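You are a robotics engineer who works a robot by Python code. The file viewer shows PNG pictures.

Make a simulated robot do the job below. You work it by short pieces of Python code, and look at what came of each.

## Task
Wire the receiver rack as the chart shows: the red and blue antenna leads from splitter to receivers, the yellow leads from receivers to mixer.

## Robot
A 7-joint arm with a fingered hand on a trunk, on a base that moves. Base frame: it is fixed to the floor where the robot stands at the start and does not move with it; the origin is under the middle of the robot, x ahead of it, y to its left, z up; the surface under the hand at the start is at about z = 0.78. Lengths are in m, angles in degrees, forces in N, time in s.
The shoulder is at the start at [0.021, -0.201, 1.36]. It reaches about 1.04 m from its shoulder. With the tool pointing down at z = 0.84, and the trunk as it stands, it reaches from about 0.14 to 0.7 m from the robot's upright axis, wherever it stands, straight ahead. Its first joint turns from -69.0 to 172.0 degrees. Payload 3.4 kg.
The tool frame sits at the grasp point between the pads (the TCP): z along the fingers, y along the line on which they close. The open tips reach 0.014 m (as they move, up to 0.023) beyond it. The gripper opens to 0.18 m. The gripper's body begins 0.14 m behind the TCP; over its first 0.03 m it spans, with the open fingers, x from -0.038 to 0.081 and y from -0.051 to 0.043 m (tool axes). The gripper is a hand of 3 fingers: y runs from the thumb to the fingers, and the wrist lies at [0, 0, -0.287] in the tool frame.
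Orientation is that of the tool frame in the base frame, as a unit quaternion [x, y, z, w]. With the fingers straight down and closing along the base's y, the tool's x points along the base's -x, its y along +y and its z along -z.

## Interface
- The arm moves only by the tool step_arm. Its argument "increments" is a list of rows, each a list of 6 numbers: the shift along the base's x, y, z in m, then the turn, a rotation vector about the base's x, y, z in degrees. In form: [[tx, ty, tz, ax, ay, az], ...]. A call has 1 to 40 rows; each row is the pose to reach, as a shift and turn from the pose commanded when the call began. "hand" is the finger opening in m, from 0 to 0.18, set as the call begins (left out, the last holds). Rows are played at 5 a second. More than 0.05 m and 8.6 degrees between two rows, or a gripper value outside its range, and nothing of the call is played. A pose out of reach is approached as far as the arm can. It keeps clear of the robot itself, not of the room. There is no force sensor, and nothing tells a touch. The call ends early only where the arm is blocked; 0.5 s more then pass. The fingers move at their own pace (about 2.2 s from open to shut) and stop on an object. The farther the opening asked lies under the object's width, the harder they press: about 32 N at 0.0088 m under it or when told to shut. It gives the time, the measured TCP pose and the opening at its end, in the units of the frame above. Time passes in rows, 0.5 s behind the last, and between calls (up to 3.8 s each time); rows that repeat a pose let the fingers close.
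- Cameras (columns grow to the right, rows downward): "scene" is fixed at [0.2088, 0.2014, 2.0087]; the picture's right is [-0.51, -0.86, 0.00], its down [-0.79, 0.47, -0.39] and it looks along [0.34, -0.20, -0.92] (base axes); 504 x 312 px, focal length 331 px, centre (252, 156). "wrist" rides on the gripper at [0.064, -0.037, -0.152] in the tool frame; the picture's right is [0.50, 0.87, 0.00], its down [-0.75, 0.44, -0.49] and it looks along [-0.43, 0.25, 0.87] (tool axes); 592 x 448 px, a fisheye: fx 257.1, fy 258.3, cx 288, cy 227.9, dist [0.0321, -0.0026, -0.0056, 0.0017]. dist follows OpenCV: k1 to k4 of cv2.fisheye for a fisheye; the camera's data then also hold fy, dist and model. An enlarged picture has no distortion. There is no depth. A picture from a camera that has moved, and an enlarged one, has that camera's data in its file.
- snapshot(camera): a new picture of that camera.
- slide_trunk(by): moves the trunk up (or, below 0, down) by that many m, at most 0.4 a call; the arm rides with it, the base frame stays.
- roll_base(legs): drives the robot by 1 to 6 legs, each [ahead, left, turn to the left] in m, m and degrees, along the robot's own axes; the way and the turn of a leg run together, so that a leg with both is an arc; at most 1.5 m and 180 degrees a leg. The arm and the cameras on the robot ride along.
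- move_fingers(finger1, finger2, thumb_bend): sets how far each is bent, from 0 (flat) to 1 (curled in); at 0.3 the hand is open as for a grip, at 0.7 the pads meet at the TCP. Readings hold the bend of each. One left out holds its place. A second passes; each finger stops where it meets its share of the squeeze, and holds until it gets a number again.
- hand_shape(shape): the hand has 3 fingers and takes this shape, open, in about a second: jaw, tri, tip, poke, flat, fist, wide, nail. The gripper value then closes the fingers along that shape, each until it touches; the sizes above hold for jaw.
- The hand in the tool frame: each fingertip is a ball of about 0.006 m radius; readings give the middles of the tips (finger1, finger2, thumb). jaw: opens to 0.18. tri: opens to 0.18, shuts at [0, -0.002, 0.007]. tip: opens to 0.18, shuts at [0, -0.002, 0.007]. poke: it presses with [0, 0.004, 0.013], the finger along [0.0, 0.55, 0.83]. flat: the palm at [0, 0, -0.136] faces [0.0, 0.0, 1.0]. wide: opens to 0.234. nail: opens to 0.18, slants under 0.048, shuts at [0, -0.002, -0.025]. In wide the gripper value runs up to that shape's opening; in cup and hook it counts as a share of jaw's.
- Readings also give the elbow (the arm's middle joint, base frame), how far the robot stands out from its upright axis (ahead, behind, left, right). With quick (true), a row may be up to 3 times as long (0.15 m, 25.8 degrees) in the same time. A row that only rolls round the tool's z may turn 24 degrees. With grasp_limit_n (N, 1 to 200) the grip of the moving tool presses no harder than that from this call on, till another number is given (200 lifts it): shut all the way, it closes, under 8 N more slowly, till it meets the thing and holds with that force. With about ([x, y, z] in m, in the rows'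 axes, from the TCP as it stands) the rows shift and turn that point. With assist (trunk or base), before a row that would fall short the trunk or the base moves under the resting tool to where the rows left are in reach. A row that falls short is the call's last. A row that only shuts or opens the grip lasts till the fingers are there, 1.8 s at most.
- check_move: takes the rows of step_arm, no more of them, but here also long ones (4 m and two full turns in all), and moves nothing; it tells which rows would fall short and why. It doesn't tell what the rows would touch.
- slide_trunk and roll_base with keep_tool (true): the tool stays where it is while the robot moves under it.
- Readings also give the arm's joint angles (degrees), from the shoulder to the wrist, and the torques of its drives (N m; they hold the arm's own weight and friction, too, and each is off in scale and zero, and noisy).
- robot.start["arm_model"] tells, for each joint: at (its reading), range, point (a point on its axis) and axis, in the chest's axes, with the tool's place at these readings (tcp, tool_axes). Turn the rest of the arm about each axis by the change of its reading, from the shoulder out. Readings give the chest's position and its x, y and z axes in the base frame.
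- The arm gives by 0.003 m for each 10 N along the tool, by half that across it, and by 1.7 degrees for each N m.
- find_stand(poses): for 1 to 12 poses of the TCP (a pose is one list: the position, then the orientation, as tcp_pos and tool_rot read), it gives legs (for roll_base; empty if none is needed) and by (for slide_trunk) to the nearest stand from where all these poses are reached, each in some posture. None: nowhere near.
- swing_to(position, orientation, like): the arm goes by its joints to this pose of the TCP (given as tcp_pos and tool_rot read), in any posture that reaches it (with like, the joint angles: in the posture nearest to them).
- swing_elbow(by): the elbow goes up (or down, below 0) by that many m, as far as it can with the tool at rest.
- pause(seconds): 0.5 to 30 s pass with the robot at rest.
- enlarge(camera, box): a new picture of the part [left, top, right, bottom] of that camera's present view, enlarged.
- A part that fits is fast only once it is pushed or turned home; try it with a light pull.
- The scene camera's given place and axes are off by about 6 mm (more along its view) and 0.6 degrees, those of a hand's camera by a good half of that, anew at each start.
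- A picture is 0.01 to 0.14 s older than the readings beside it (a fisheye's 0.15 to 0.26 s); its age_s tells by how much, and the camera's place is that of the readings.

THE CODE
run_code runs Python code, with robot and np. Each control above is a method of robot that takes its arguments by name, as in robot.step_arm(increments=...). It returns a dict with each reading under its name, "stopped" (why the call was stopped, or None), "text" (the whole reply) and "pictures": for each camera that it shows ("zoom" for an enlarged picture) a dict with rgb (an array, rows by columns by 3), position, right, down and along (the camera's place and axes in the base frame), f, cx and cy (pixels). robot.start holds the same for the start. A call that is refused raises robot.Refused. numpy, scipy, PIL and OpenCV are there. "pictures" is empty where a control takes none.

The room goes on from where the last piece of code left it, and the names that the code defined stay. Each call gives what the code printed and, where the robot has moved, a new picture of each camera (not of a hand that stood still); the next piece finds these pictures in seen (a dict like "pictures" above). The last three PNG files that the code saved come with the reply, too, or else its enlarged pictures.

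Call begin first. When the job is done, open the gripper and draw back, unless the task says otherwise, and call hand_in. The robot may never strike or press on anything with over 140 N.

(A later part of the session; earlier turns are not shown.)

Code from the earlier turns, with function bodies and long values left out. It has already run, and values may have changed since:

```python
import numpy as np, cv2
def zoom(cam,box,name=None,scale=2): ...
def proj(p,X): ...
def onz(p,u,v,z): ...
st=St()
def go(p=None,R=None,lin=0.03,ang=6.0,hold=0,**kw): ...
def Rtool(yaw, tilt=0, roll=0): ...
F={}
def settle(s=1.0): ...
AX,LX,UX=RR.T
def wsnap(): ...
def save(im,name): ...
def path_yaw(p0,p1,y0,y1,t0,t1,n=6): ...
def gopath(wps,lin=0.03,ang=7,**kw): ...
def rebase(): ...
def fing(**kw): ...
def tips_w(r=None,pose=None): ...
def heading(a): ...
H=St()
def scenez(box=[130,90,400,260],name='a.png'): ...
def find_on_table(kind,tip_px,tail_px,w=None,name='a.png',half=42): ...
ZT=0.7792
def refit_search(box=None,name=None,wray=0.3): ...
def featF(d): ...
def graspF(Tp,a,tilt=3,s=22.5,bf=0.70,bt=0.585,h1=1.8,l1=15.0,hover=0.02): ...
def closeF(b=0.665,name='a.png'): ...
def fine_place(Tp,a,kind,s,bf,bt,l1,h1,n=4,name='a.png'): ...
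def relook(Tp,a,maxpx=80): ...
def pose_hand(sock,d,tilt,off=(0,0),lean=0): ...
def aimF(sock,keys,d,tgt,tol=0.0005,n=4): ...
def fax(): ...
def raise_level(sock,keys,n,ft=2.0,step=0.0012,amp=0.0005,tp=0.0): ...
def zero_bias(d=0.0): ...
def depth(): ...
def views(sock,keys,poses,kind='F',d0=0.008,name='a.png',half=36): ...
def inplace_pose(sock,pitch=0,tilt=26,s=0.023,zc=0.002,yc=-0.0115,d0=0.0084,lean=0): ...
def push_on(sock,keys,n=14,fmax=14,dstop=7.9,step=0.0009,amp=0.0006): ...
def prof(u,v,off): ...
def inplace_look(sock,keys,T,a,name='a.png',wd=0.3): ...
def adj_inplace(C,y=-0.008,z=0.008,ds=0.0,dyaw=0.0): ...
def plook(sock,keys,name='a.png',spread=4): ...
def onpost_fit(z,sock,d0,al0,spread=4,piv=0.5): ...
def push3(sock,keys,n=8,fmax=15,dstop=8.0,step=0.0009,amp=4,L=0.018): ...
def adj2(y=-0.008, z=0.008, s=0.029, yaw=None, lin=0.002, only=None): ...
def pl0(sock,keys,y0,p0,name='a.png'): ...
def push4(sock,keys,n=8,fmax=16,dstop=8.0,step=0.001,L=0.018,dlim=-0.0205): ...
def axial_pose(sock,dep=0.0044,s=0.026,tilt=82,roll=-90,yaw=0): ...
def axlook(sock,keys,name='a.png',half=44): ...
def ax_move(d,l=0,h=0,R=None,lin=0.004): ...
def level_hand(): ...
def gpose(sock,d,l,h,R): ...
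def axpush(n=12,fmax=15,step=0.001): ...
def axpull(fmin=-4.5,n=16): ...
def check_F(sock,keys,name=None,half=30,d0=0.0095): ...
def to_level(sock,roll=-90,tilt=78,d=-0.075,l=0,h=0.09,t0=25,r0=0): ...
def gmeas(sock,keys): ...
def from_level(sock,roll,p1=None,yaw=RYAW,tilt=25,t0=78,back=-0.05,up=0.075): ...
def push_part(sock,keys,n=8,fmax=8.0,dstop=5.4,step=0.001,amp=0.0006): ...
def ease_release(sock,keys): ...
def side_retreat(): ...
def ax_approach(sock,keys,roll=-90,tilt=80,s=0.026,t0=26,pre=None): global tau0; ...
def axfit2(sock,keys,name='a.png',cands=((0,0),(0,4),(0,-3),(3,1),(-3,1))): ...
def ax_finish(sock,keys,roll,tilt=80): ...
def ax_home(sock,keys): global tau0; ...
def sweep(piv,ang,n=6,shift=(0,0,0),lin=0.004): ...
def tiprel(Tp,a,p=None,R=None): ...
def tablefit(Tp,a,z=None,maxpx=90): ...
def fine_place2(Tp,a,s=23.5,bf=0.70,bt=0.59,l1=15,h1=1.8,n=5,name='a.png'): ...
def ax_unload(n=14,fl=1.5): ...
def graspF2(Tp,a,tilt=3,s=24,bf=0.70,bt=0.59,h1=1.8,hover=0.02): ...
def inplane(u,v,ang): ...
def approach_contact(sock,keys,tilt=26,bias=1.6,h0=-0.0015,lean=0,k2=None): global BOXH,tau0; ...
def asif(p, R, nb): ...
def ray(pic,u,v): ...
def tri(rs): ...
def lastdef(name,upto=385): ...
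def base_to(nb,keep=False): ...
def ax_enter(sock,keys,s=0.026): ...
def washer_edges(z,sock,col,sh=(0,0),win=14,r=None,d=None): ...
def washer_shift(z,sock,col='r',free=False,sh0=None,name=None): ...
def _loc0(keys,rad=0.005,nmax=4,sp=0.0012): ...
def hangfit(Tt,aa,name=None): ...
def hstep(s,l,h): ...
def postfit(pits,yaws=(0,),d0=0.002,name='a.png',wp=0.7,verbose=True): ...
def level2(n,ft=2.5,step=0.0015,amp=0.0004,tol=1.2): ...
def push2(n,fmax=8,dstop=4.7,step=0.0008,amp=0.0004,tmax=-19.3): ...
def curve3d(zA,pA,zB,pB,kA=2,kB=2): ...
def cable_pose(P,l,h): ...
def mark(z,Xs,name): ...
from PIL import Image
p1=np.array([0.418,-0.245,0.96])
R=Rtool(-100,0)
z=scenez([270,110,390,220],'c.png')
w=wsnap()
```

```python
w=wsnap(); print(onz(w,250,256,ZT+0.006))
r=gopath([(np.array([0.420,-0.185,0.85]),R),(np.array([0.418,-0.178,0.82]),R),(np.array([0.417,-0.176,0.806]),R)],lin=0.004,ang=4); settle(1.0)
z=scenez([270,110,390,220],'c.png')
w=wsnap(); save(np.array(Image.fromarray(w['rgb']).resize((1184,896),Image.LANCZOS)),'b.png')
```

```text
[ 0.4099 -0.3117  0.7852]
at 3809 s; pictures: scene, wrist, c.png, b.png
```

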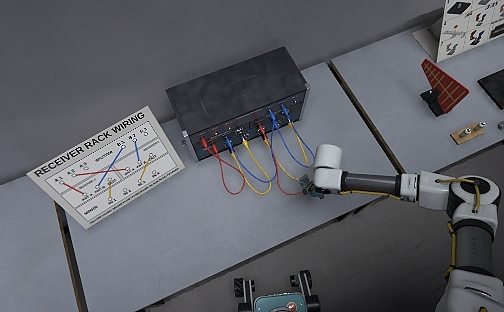

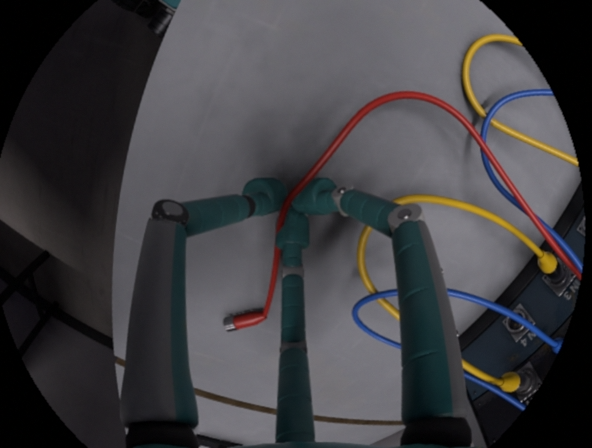

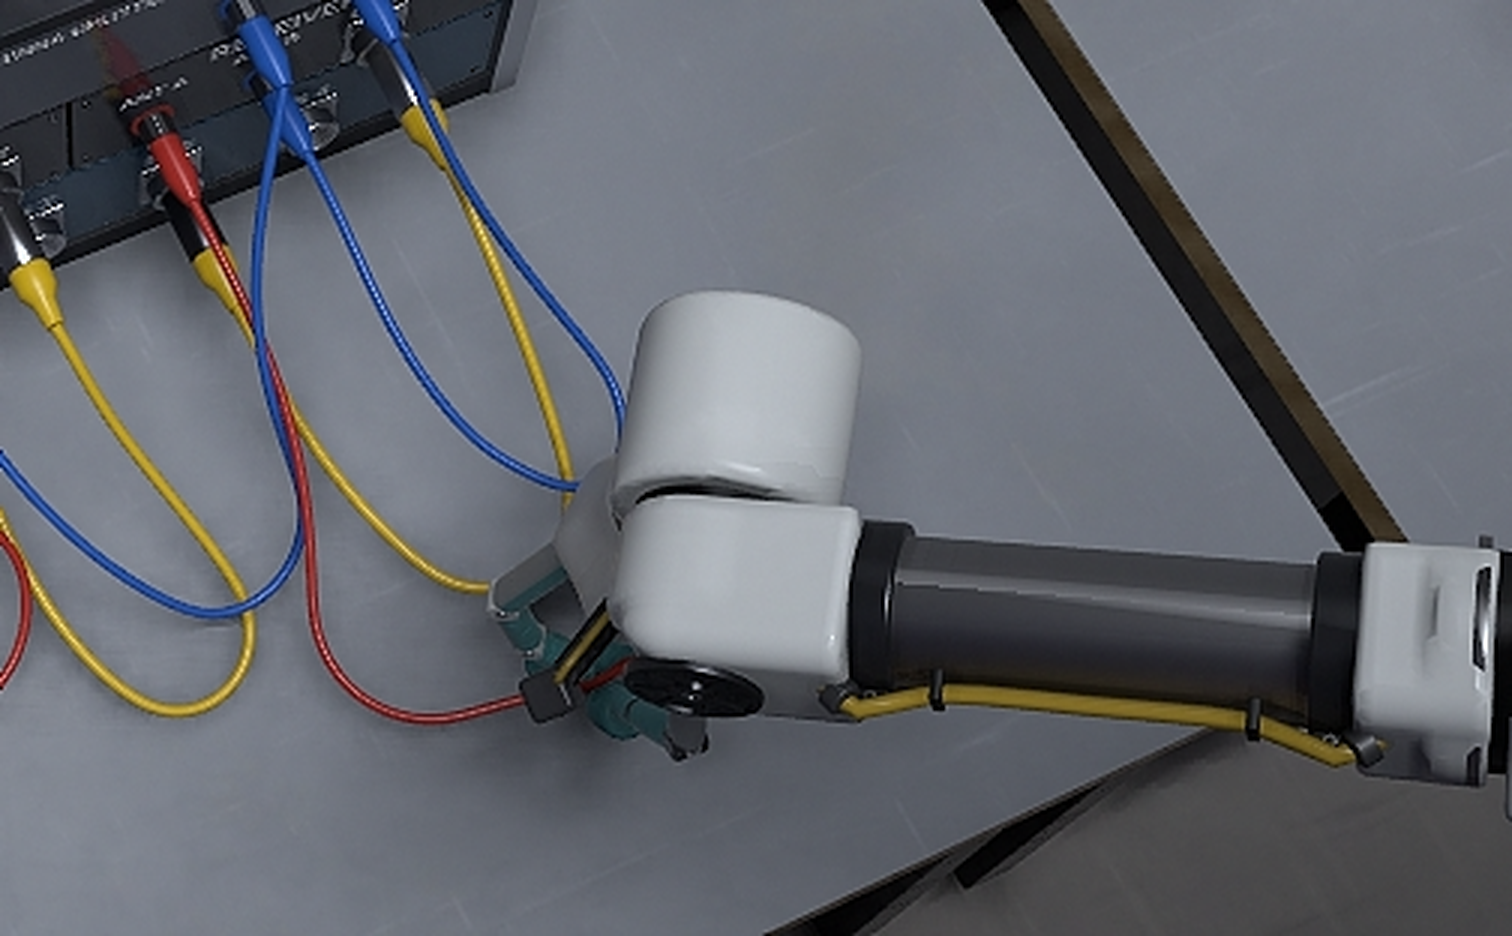

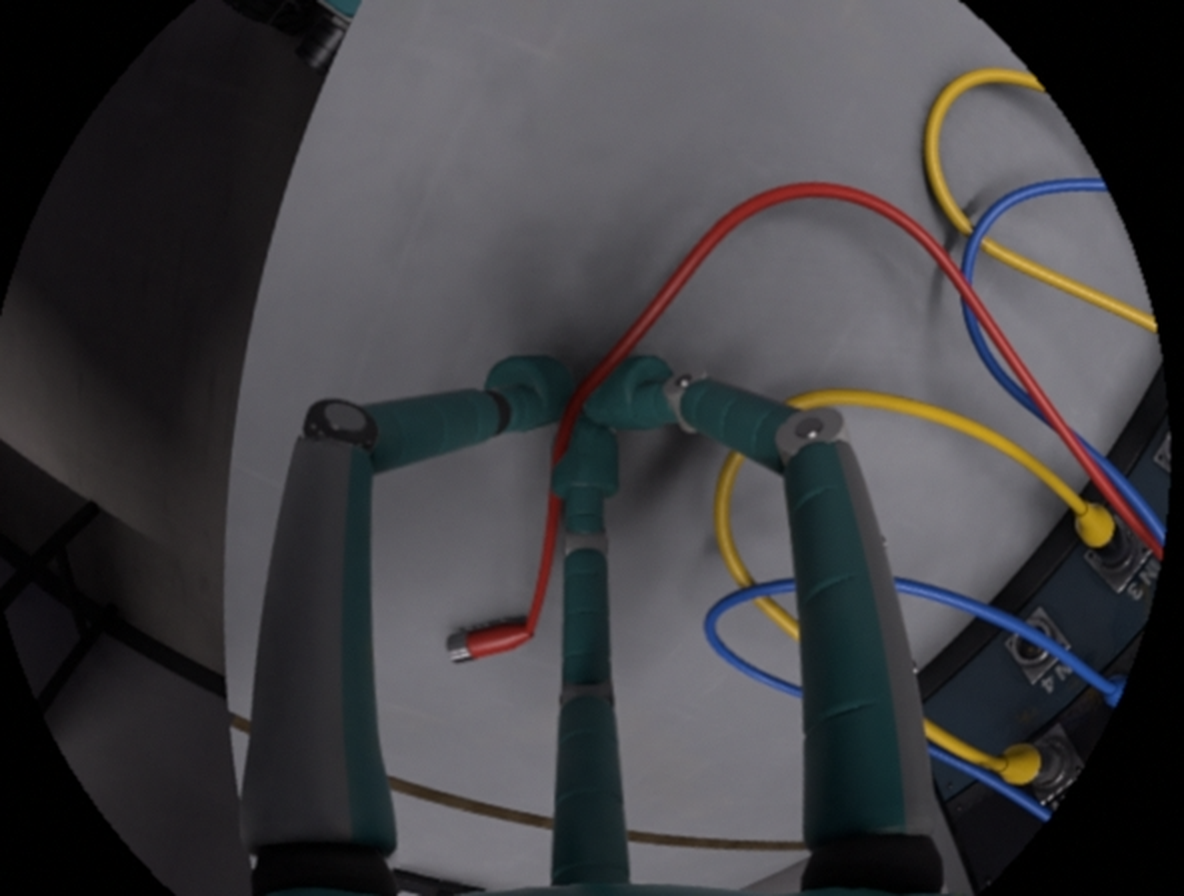

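```python
w=wsnap(); a_=onz(w,225,323,ZT+0.007); b_=onz(w,266,315,ZT+0.007); print(a_,b_,heading(a_-b_))
r=gopath([(np.array([0.410,-0.148,0.806]),R)],lin=0.003,ang=4); settle(1.0)
z=scenez([270,110,390,220],'c.png')
w=wsnap(); save(np.array(Image.fromarray(w['rgb']).resize((1184,896),Image.LANCZOS)),'b.png')
```

```text
[ 0.3978 -0.3214  0.7862] [ 0.4326 -0.2934  0.7862] -141.25782580347584
at 3812 s; pictures: scene, wrist, c.png, b.png
```

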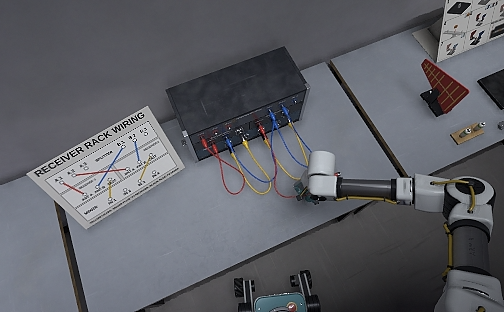

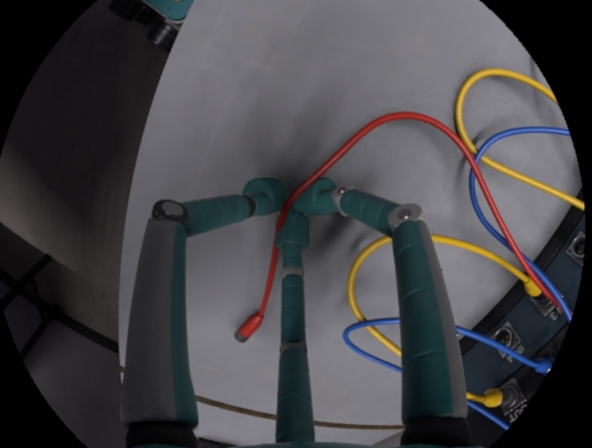

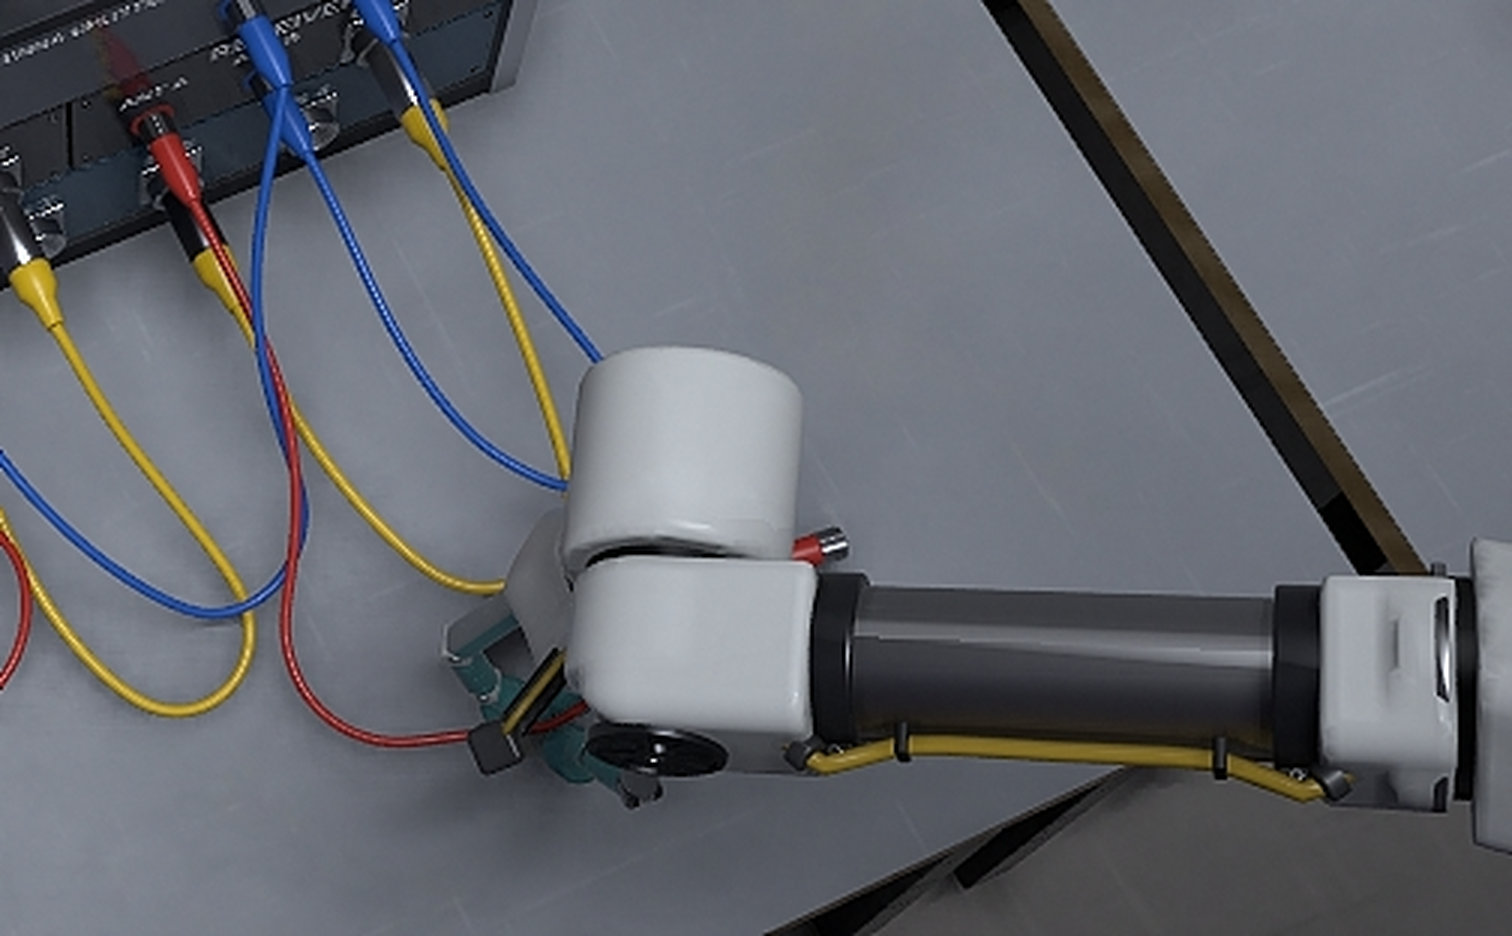

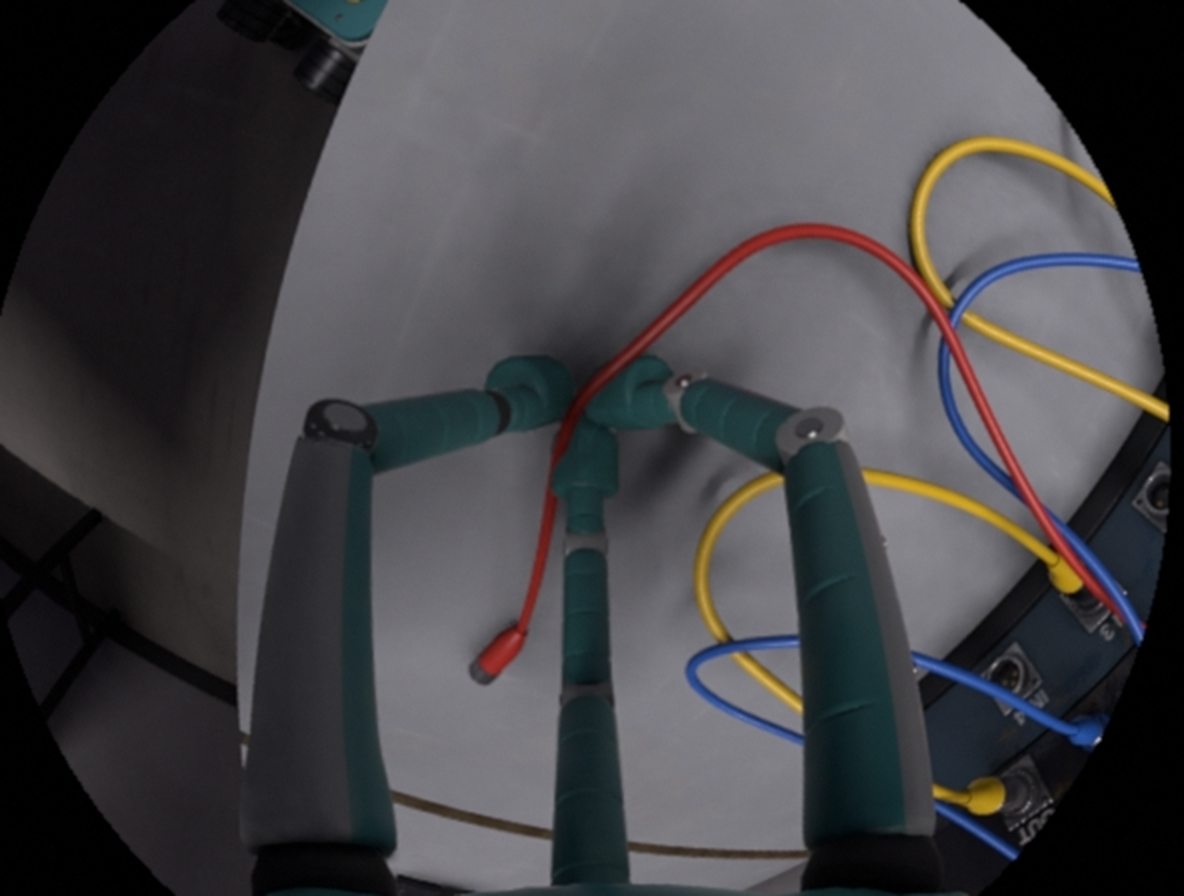

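```python
go(np.array([0.410,-0.148,0.799]),R,lin=0.003); settle(0.6)
fing(thumb_bend=0.62); fing(finger1=0.60,finger2=0.60,thumb_bend=0.58)
w=wsnap(); save(np.array(Image.fromarray(w['rgb']).resize((1184,896),Image.LANCZOS)),'b.png')
```

```text
bend [0.7, 0.7, 0.62] gap 0.0136 tips [[6.3, 3.9, 6.4], [-6.1, 3.5, 7.6], [0.6, -24.8, 8.0]]
bend [0.6, 0.6, 0.57] gap 0.0411 tips [[24.7, 15.3, 6.8], [-24.9, 13.8, 7.1], [0.4, -36.2, 8.0]]
at 3816 s; pictures: scene, wrist, b.png
```

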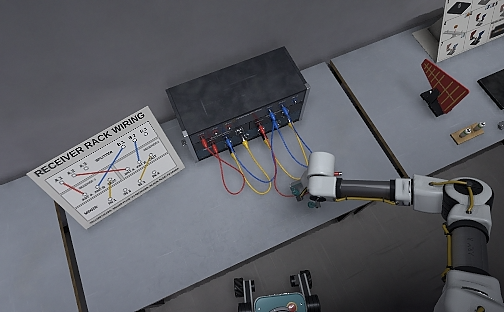

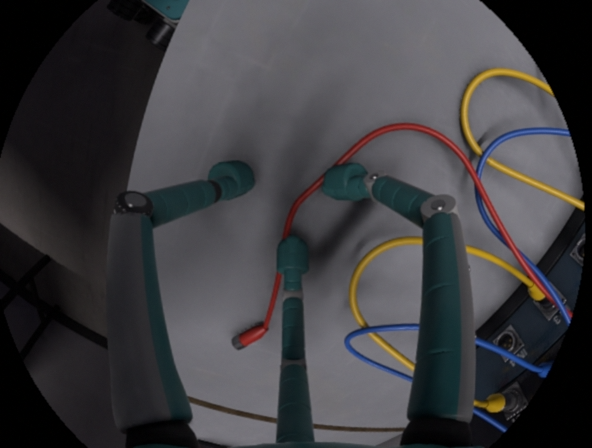

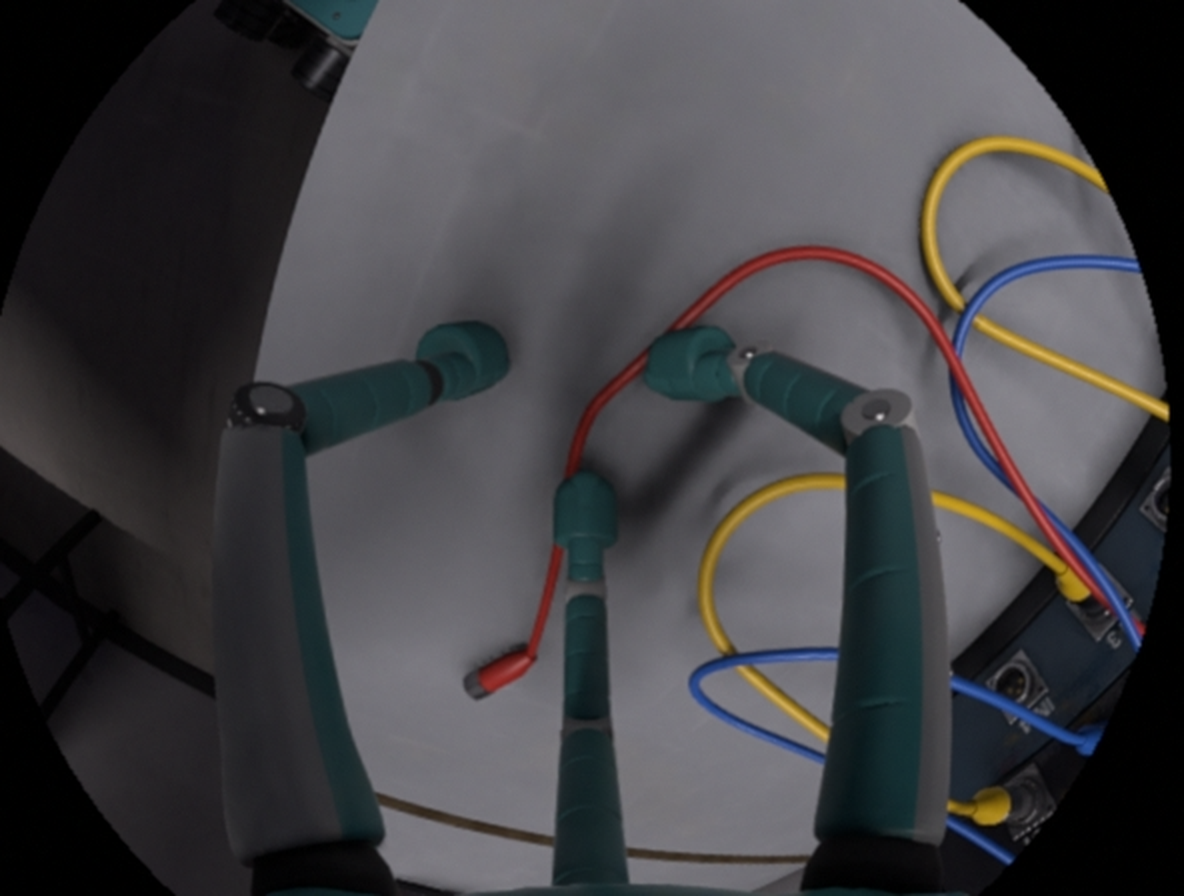

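```python
w=wsnap(); a_=onz(w,234,344,ZT+0.007); b_=onz(w,267,329,ZT+0.007); print(a_,b_,heading(a_-b_))
go(np.array([0.410,-0.148,0.84]),R,lin=0.005); settle(0.5)
w=wsnap(); save(np.array(Image.fromarray(w['rgb']).resize((1184,896),Image.LANCZOS)),'b.png')
```

```text
[ 0.406  -0.3167  0.7862] [ 0.4308 -0.2783  0.7862] -122.88167208161221
at 3818 s; pictures: scene, wrist, b.png
```

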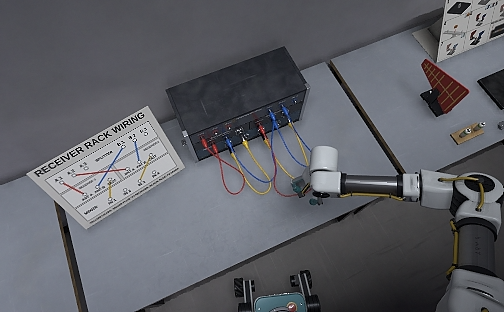

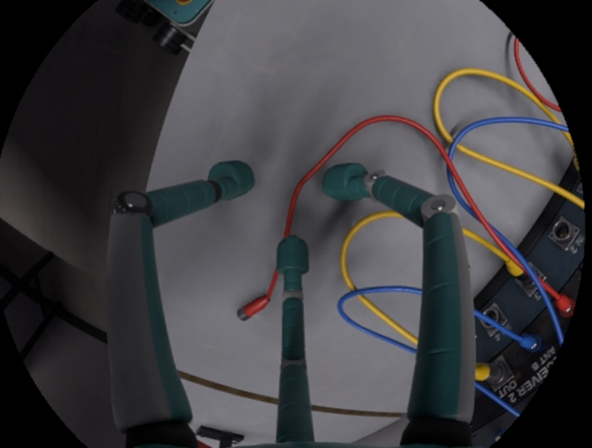

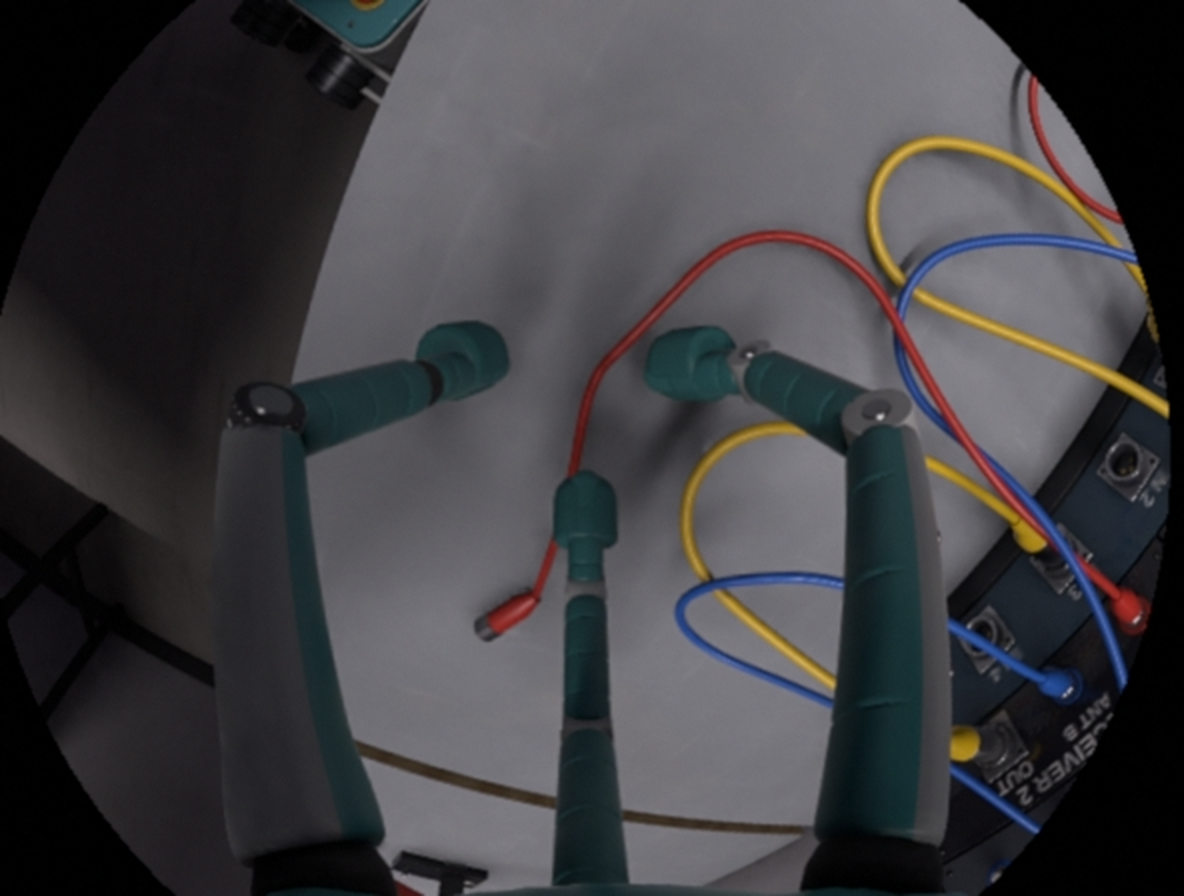

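```python
print([j['range'] for j in robot.start['arm_model']['joints']] if 'joints' in robot.start['arm_model'] else robot.start['arm_model'])
H.col='r'; H.rg=None; H.kind='F'; BOXH=[236,146,336,246]
go(np.array([0.410,-0.16,0.89]),R,lin=0.012)
r=gopath(path_yaw(st.p,[0.418,-0.27,0.885],-100,-122,0,3,3),lin=0.015,ang=5); settle(1.0); rebase()
print(np.round(st.r['joint angles']))
w=wsnap(); save(np.array(Image.fromarray(w['rgb']).resize((1184,896),Image.LANCZOS)),'b.png')
print(proj(w,a_),proj(w,b_))
```

```text
{'at': [-0.82, 125.67, -16.96, 97.76, -55.14, 70.69, 86.54], 'range': [[-66.0, 170.0], [-23.0, 147.0], [-147.0, 147.0], [2.0, 144.0], [-164.0, 164.0], [-115.0, 115.0], [-172.0, 172.0]], 'point': [[0.018, -0.1178, 0.0013], [0.018, -0.1927, 0.0018], [0.0188, -0.2861, 0.0696], [0.0514, -0.5095, 0.2201], [0.1631, -0.5429, 0.2007], [0.395, -0.4913, 0.1215], [0.3953, -0.4919, 0.0665]], 'axis': [[0.0, -1.0, 0.006], [-0.9999, 0.0001, 0.0128], [0.0074, -0.8088, 0.588], [0.3016, 0.5625, 0.7698], [0.9437, -0.0609, -0.3252], [0.0608, 0.9981, -0.0106], [0.0051, -0.0109, -0.9999]], 'slides': [False, False, False, False, False, False, False], 'tcp': [0.3965, -0.4945, -0.1657], 'tool_axes': [[-1.0, 0.0004, -0.0051], [0.0004, 0.9999, -0.0109], [0.0051, -0.0109, -0.9999]]}
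[ 70.  45. -98. 101.  70. -75.  68.]
[284.3622 208.287 ] [307.4913 173.2332]
at 3823 s; pictures: scene, wrist, b.png
```

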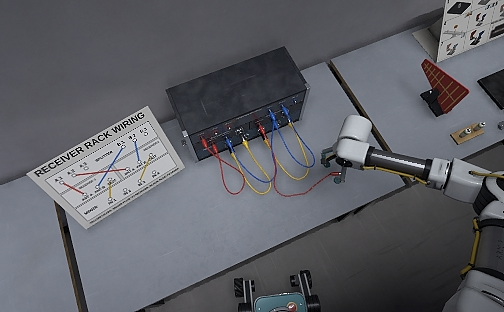

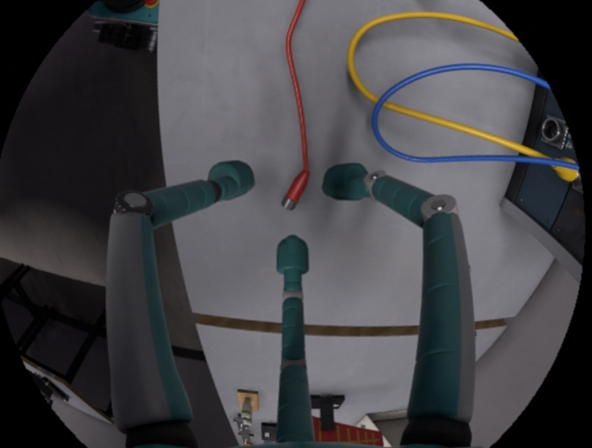

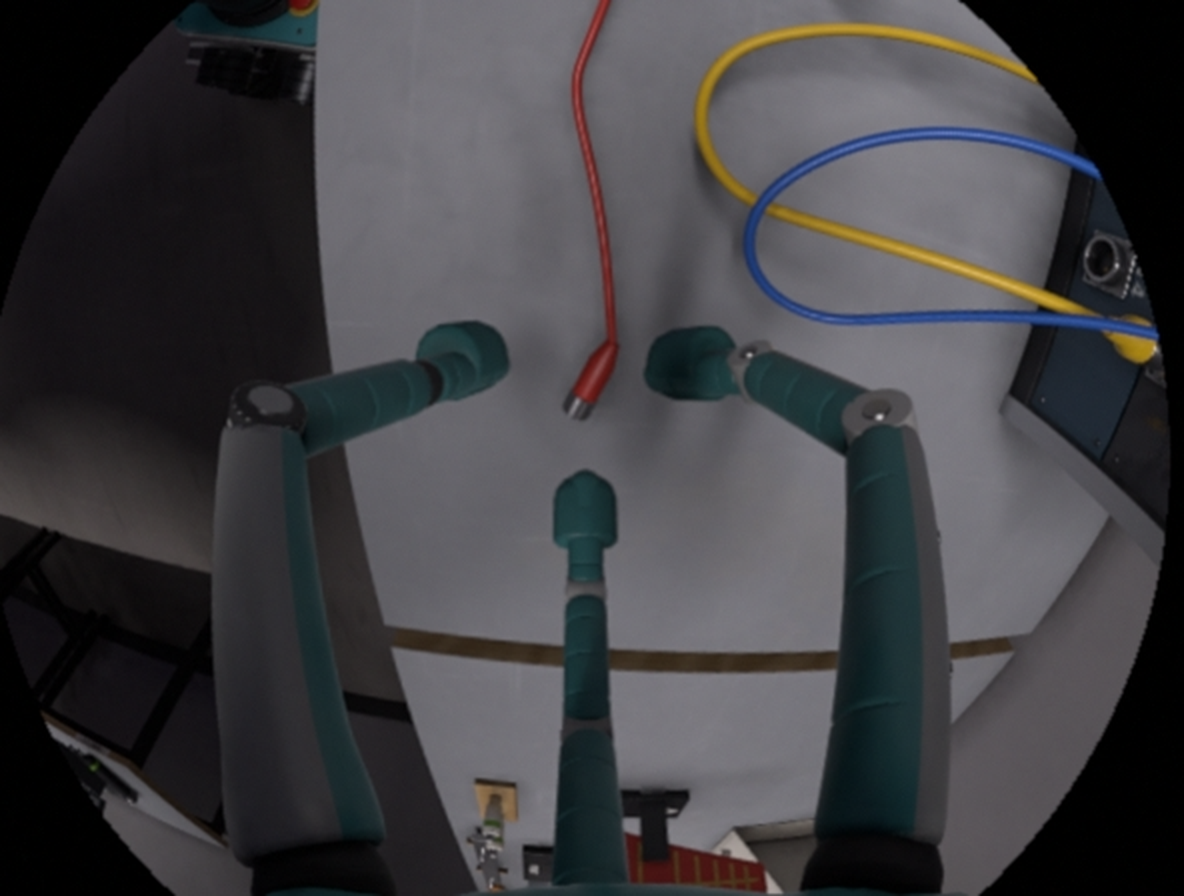

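```python
Tp,a=find_on_table('F',(286,208),(307,171),w,None,half=36); print(Tp,heading(a))
fing(finger1=0.70,finger2=0.70,thumb_bend=0.59)
Tp,a=graspF2(Tp,a,s=24.5)
print(np.round(st.r['joint angles']))
```

```text
fit tip [ 0.4094 -0.315   0.7852] head -118.5 pitch -0.1 n 114 med 0.49 sd [0.06 0.19 0.33 0.07 0.26]
[ 0.4094 -0.315   0.7852] -118.51494786303766
bend [0.7, 0.7, 0.59] gap 0.0201 tips [[6.2, 3.0, 7.4], [-5.3, 3.2, 7.0], [-0.6, -31.5, 7.8]]
  tips (s,l,h) [[28.7, 16.6, 20.7], [17.4, 16.6, 21.3], [23.1, -18.4, 20.8]] head -118.3 dyaw 0.1 z 0.7855 sc 89
  tips (s,l,h) [[31.0, 13.4, 8.0], [19.8, 13.4, 8.6], [25.3, -21.6, 8.1]] head -118.5 dyaw -0.1 z 0.7853 sc 70
  tips (s,l,h) [[30.8, 15.6, 2.5], [19.6, 15.6, 3.1], [25.1, -19.4, 2.7]] head -118.6 dyaw -0.2 z 0.7854 sc 64
  tips (s,l,h) [[30.5, 14.8, 2.2], [19.2, 14.9, 2.7], [24.7, -20.1, 2.3]] head -118.5 dyaw -0.2 z 0.7855 sc 63
[8.0659 8.6069 8.214 ]
[  64.   40. -100.   86.   68.  -65.   58.]
at 3832 s; pictures: scene, wrist, b.png
```

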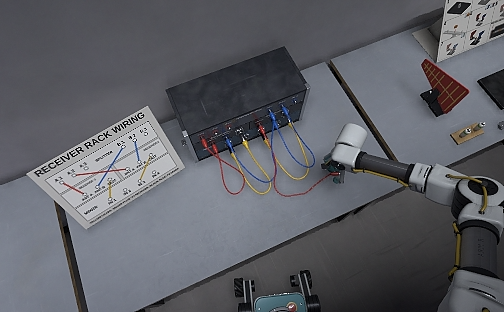

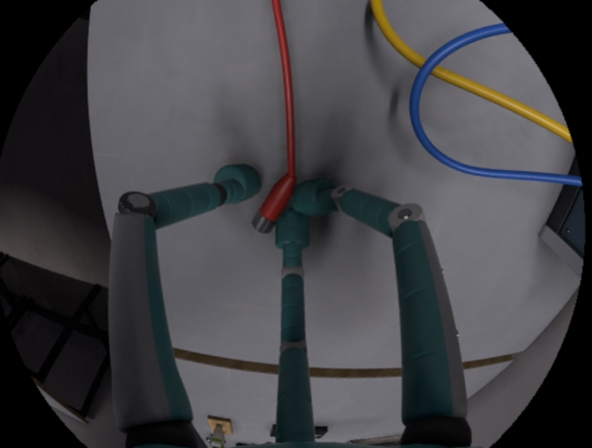

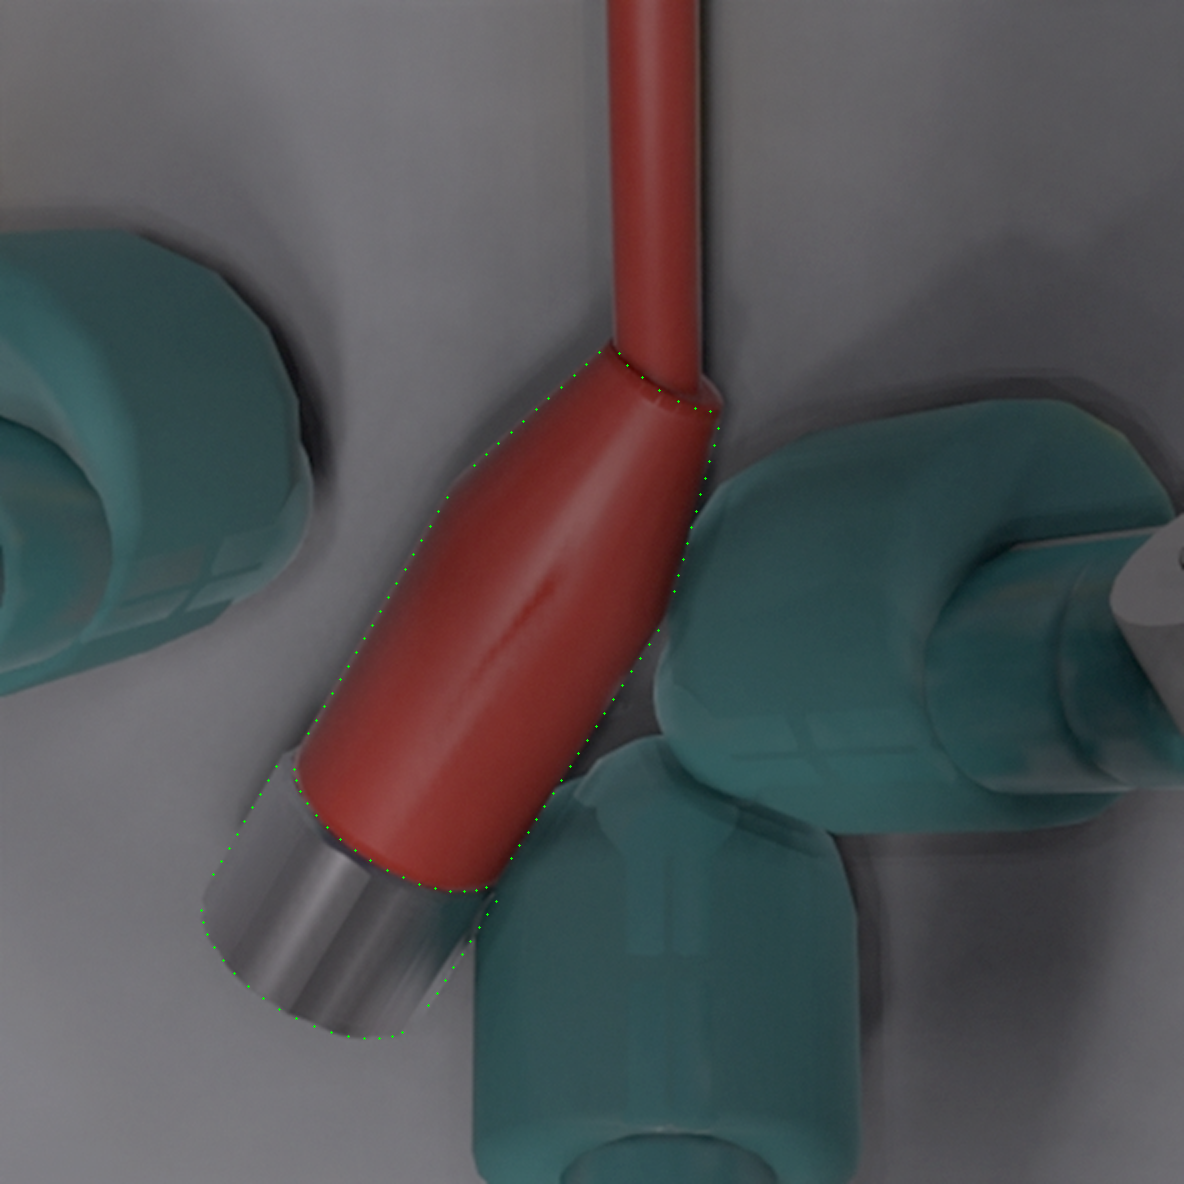

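```python
closeF(0.65)
```

```text
bend [0.7, 0.7, 0.61] gap 0.0163 tips [[6.2, 3.5, 7.9], [-5.3, 3.2, 7.0], [0.2, -26.2, 7.0]]
bend [0.7, 0.7, 0.64] gap 0.0078 tips [[4.9, 2.8, 9.0], [-6.3, 2.0, 6.9], [0.7, -20.3, 7.3]]
[0.7, 0.7, 0.64] [[0.005, 0.002, 0.0087], [-0.0063, 0.0011, 0.0065], [0.0001, -0.022, 0.0084]]
  score 45 in tool: tip [-25.1 -11.8  10.2] axis [-0.997 -0.064 -0.037] moved [-0.5 -0.1 -0.7] turned 5.9
  height 15.0 head -122.0 pitch 5.1 z at grip 11.1
at 3837 s; pictures: scene, wrist, a.png
```

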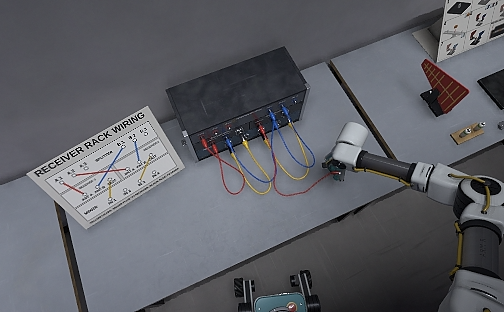

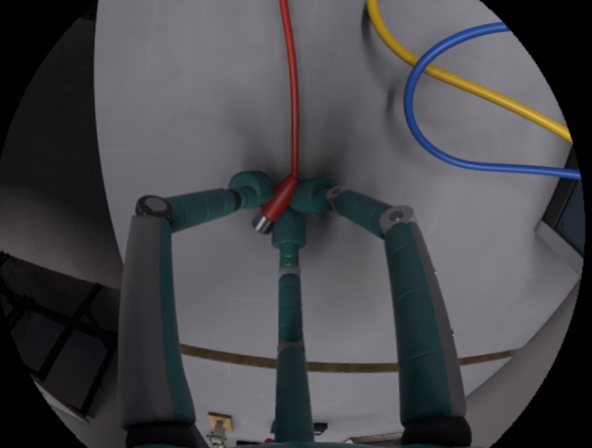

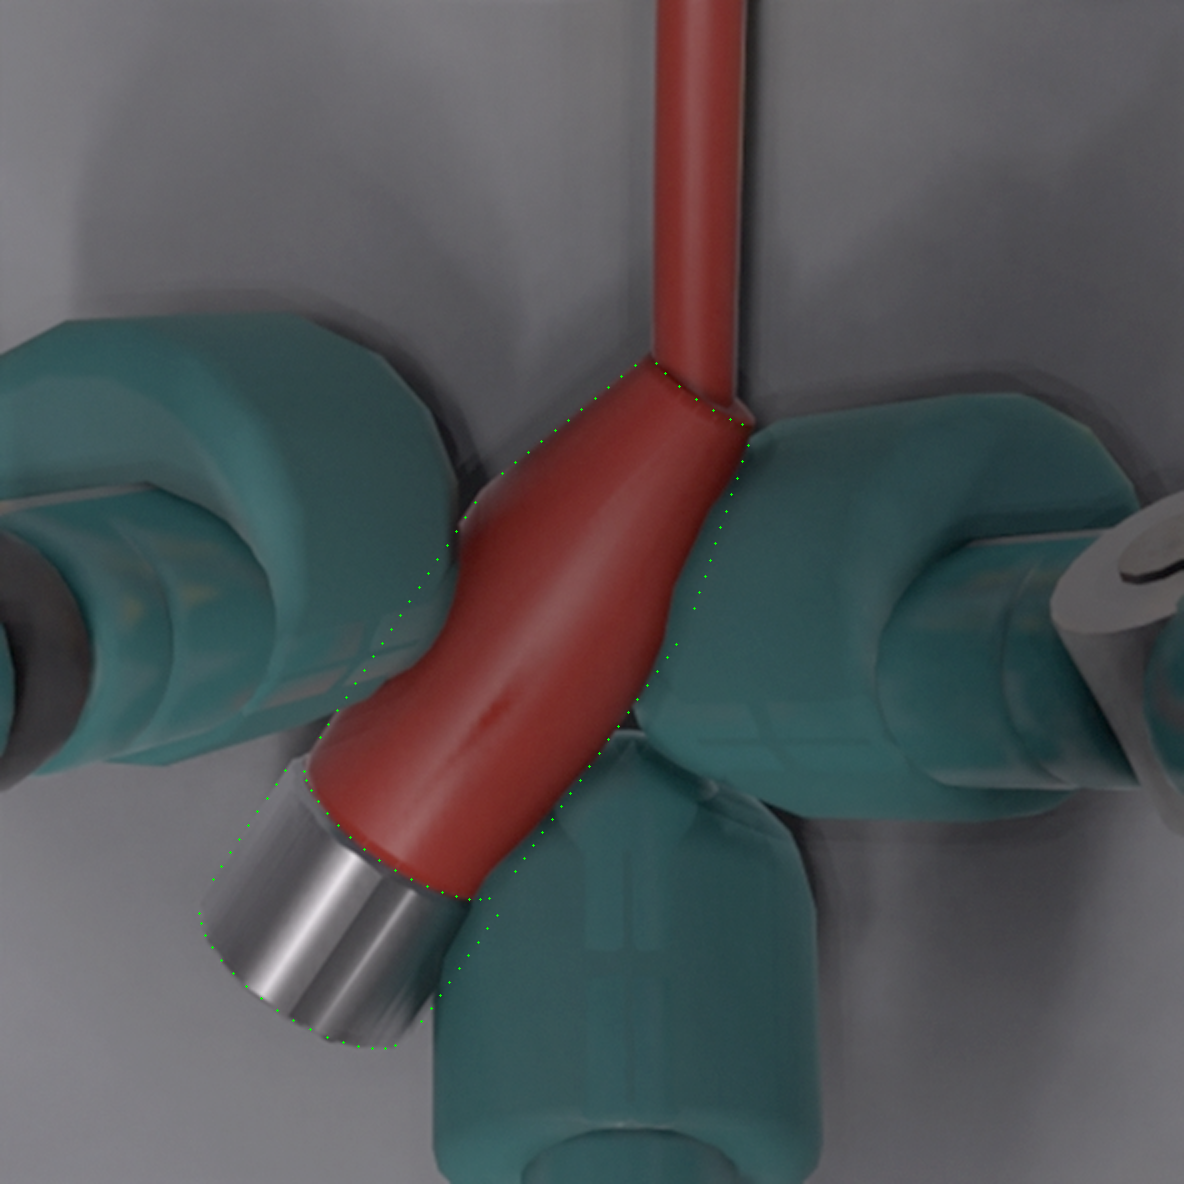

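```python
for i in range(3):
    settle(0.5); z,Tt,aa=refit_search(name='a.png'); print('   z at grip %.1f'%((H.Tt-H.at*H.Tt[0]/H.at[0])[2]*1000),'y %.1f'%((H.Tt-H.at*H.Tt[0]/H.at[0])[1]*1000),(np.array(st.r['fingertips'])*1000).round(1).tolist(), st.r['bend'])
```

```text
score 43 in tool: tip [-25.2 -11.8  10.2] axis [-0.997 -0.064 -0.036] moved [-0.  0.  0.] turned 0.0
   z at grip 11.1 y -10.2 [[5.0, 2.0, 8.7], [-6.3, 1.1, 6.5], [0.1, -22.0, 8.4]] [0.7, 0.7, 0.64]
  score 44 in tool: tip [-25.1 -11.8  10.2] axis [-0.997 -0.064 -0.036] moved [ 0. -0.  0.] turned 0.0
   z at grip 11.1 y -10.2 [[5.0, 2.0, 8.7], [-6.3, 1.1, 6.5], [0.1, -22.0, 8.4]] [0.7, 0.7, 0.64]
  score 44 in tool: tip [-25.1 -11.8  10.2] axis [-0.997 -0.063 -0.034] moved [ 0.  0. -0.] turned 0.1
   z at grip 11.0 y -10.2 [[5.0, 2.0, 8.7], [-6.3, 1.1, 6.5], [0.1, -22.0, 8.4]] [0.7, 0.7, 0.64]
at 3839 s; pictures: scene, wrist, a.png
```

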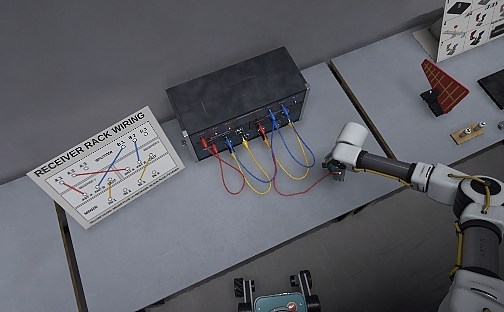

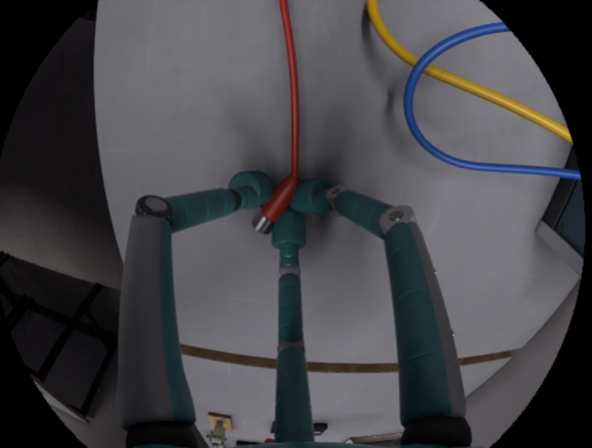

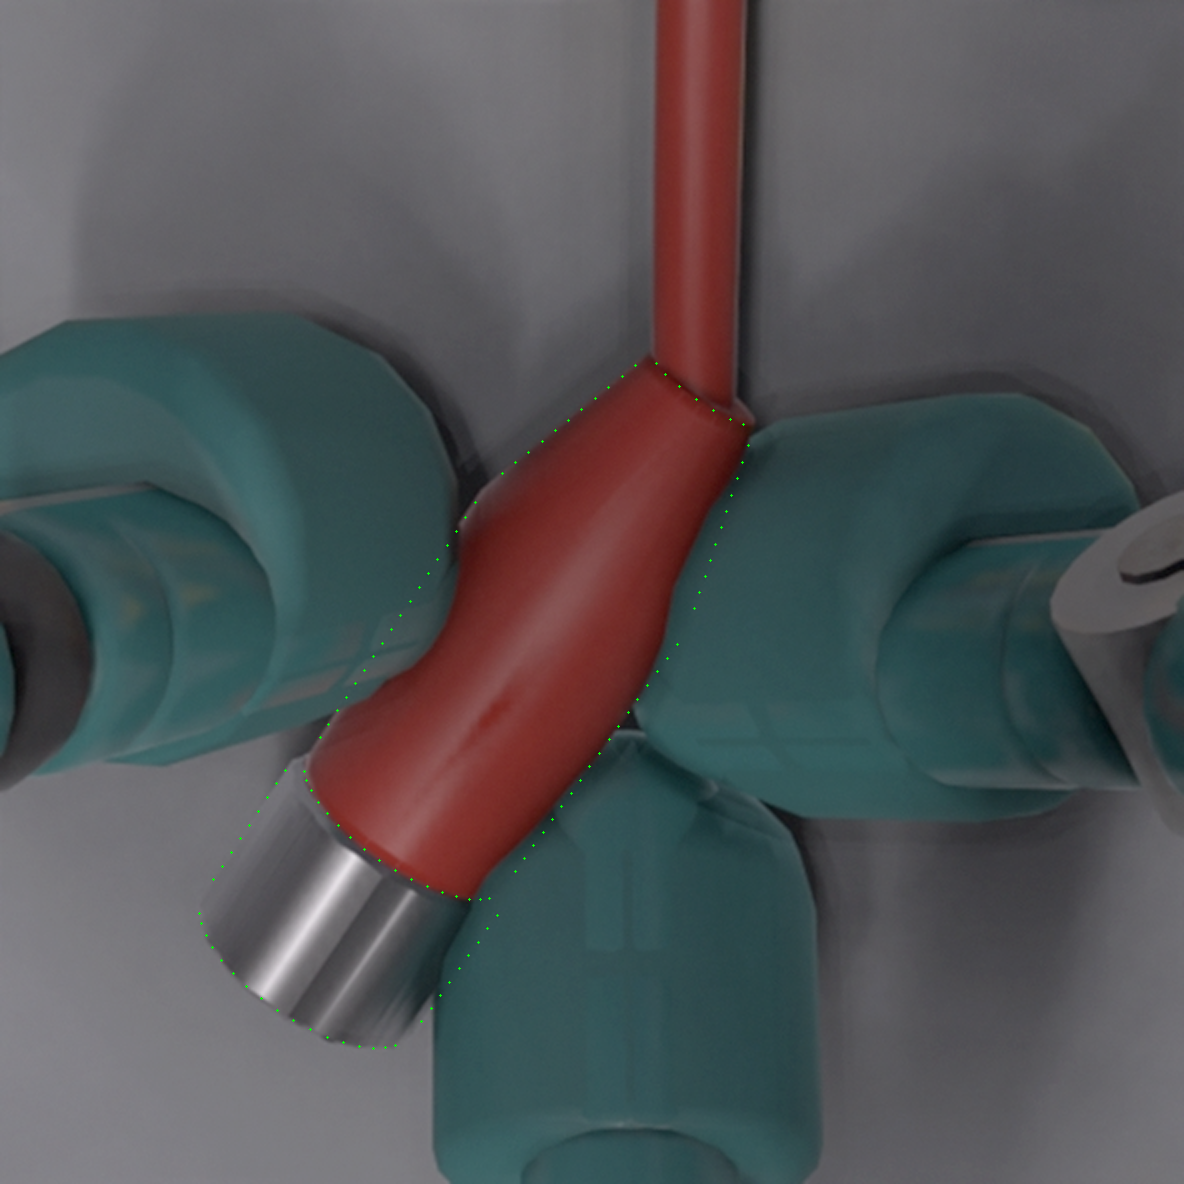

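```python
go(st.p-np.array([0,0,0.008]),lin=0.003); settle(0.6)
fing(thumb_bend=0.615); fing(finger1=0.685,finger2=0.685,thumb_bend=0.59)
go(st.p+np.array([0,0,0.002]),lin=0.003); settle(0.5)
fing(finger1=0.70,finger2=0.70,thumb_bend=0.59)
Tp,a=fine_place2(Tp,a,s=24.5,l1=14,h1=1.1,n=6,name='b.png'); print((tips_w()[:,2]-ZT)*1000)
```

```text
bend [0.71, 0.69, 0.61] gap 0.0125 tips [[4.2, 1.5, 7.1], [-7.3, 2.1, 8.0], [0.5, -25.9, 7.2]]
bend [0.7, 0.68, 0.59] gap 0.0196 tips [[6.5, 3.8, 5.3], [-9.3, 5.1, 7.0], [0.1, -30.8, 7.0]]
bend [0.7, 0.7, 0.59] gap 0.0198 tips [[5.5, 2.9, 7.8], [-5.5, 3.0, 8.3], [0.1, -30.8, 7.0]]
  tips (s,l,h) [[31.2, 15.2, 4.0], [20.0, 15.4, 4.5], [24.9, -19.7, 4.0]] head -119.5 dyaw -1.1 z 0.7854 sc 70
  tips (s,l,h) [[30.3, 14.5, 0.9], [19.0, 14.8, 1.4], [23.8, -20.4, 1.0]] head -119.7 dyaw -1.3 z 0.7857 sc 55
[ 8.9404 10.2596  9.2225]
at 3847 s; pictures: scene, wrist, b.png
```

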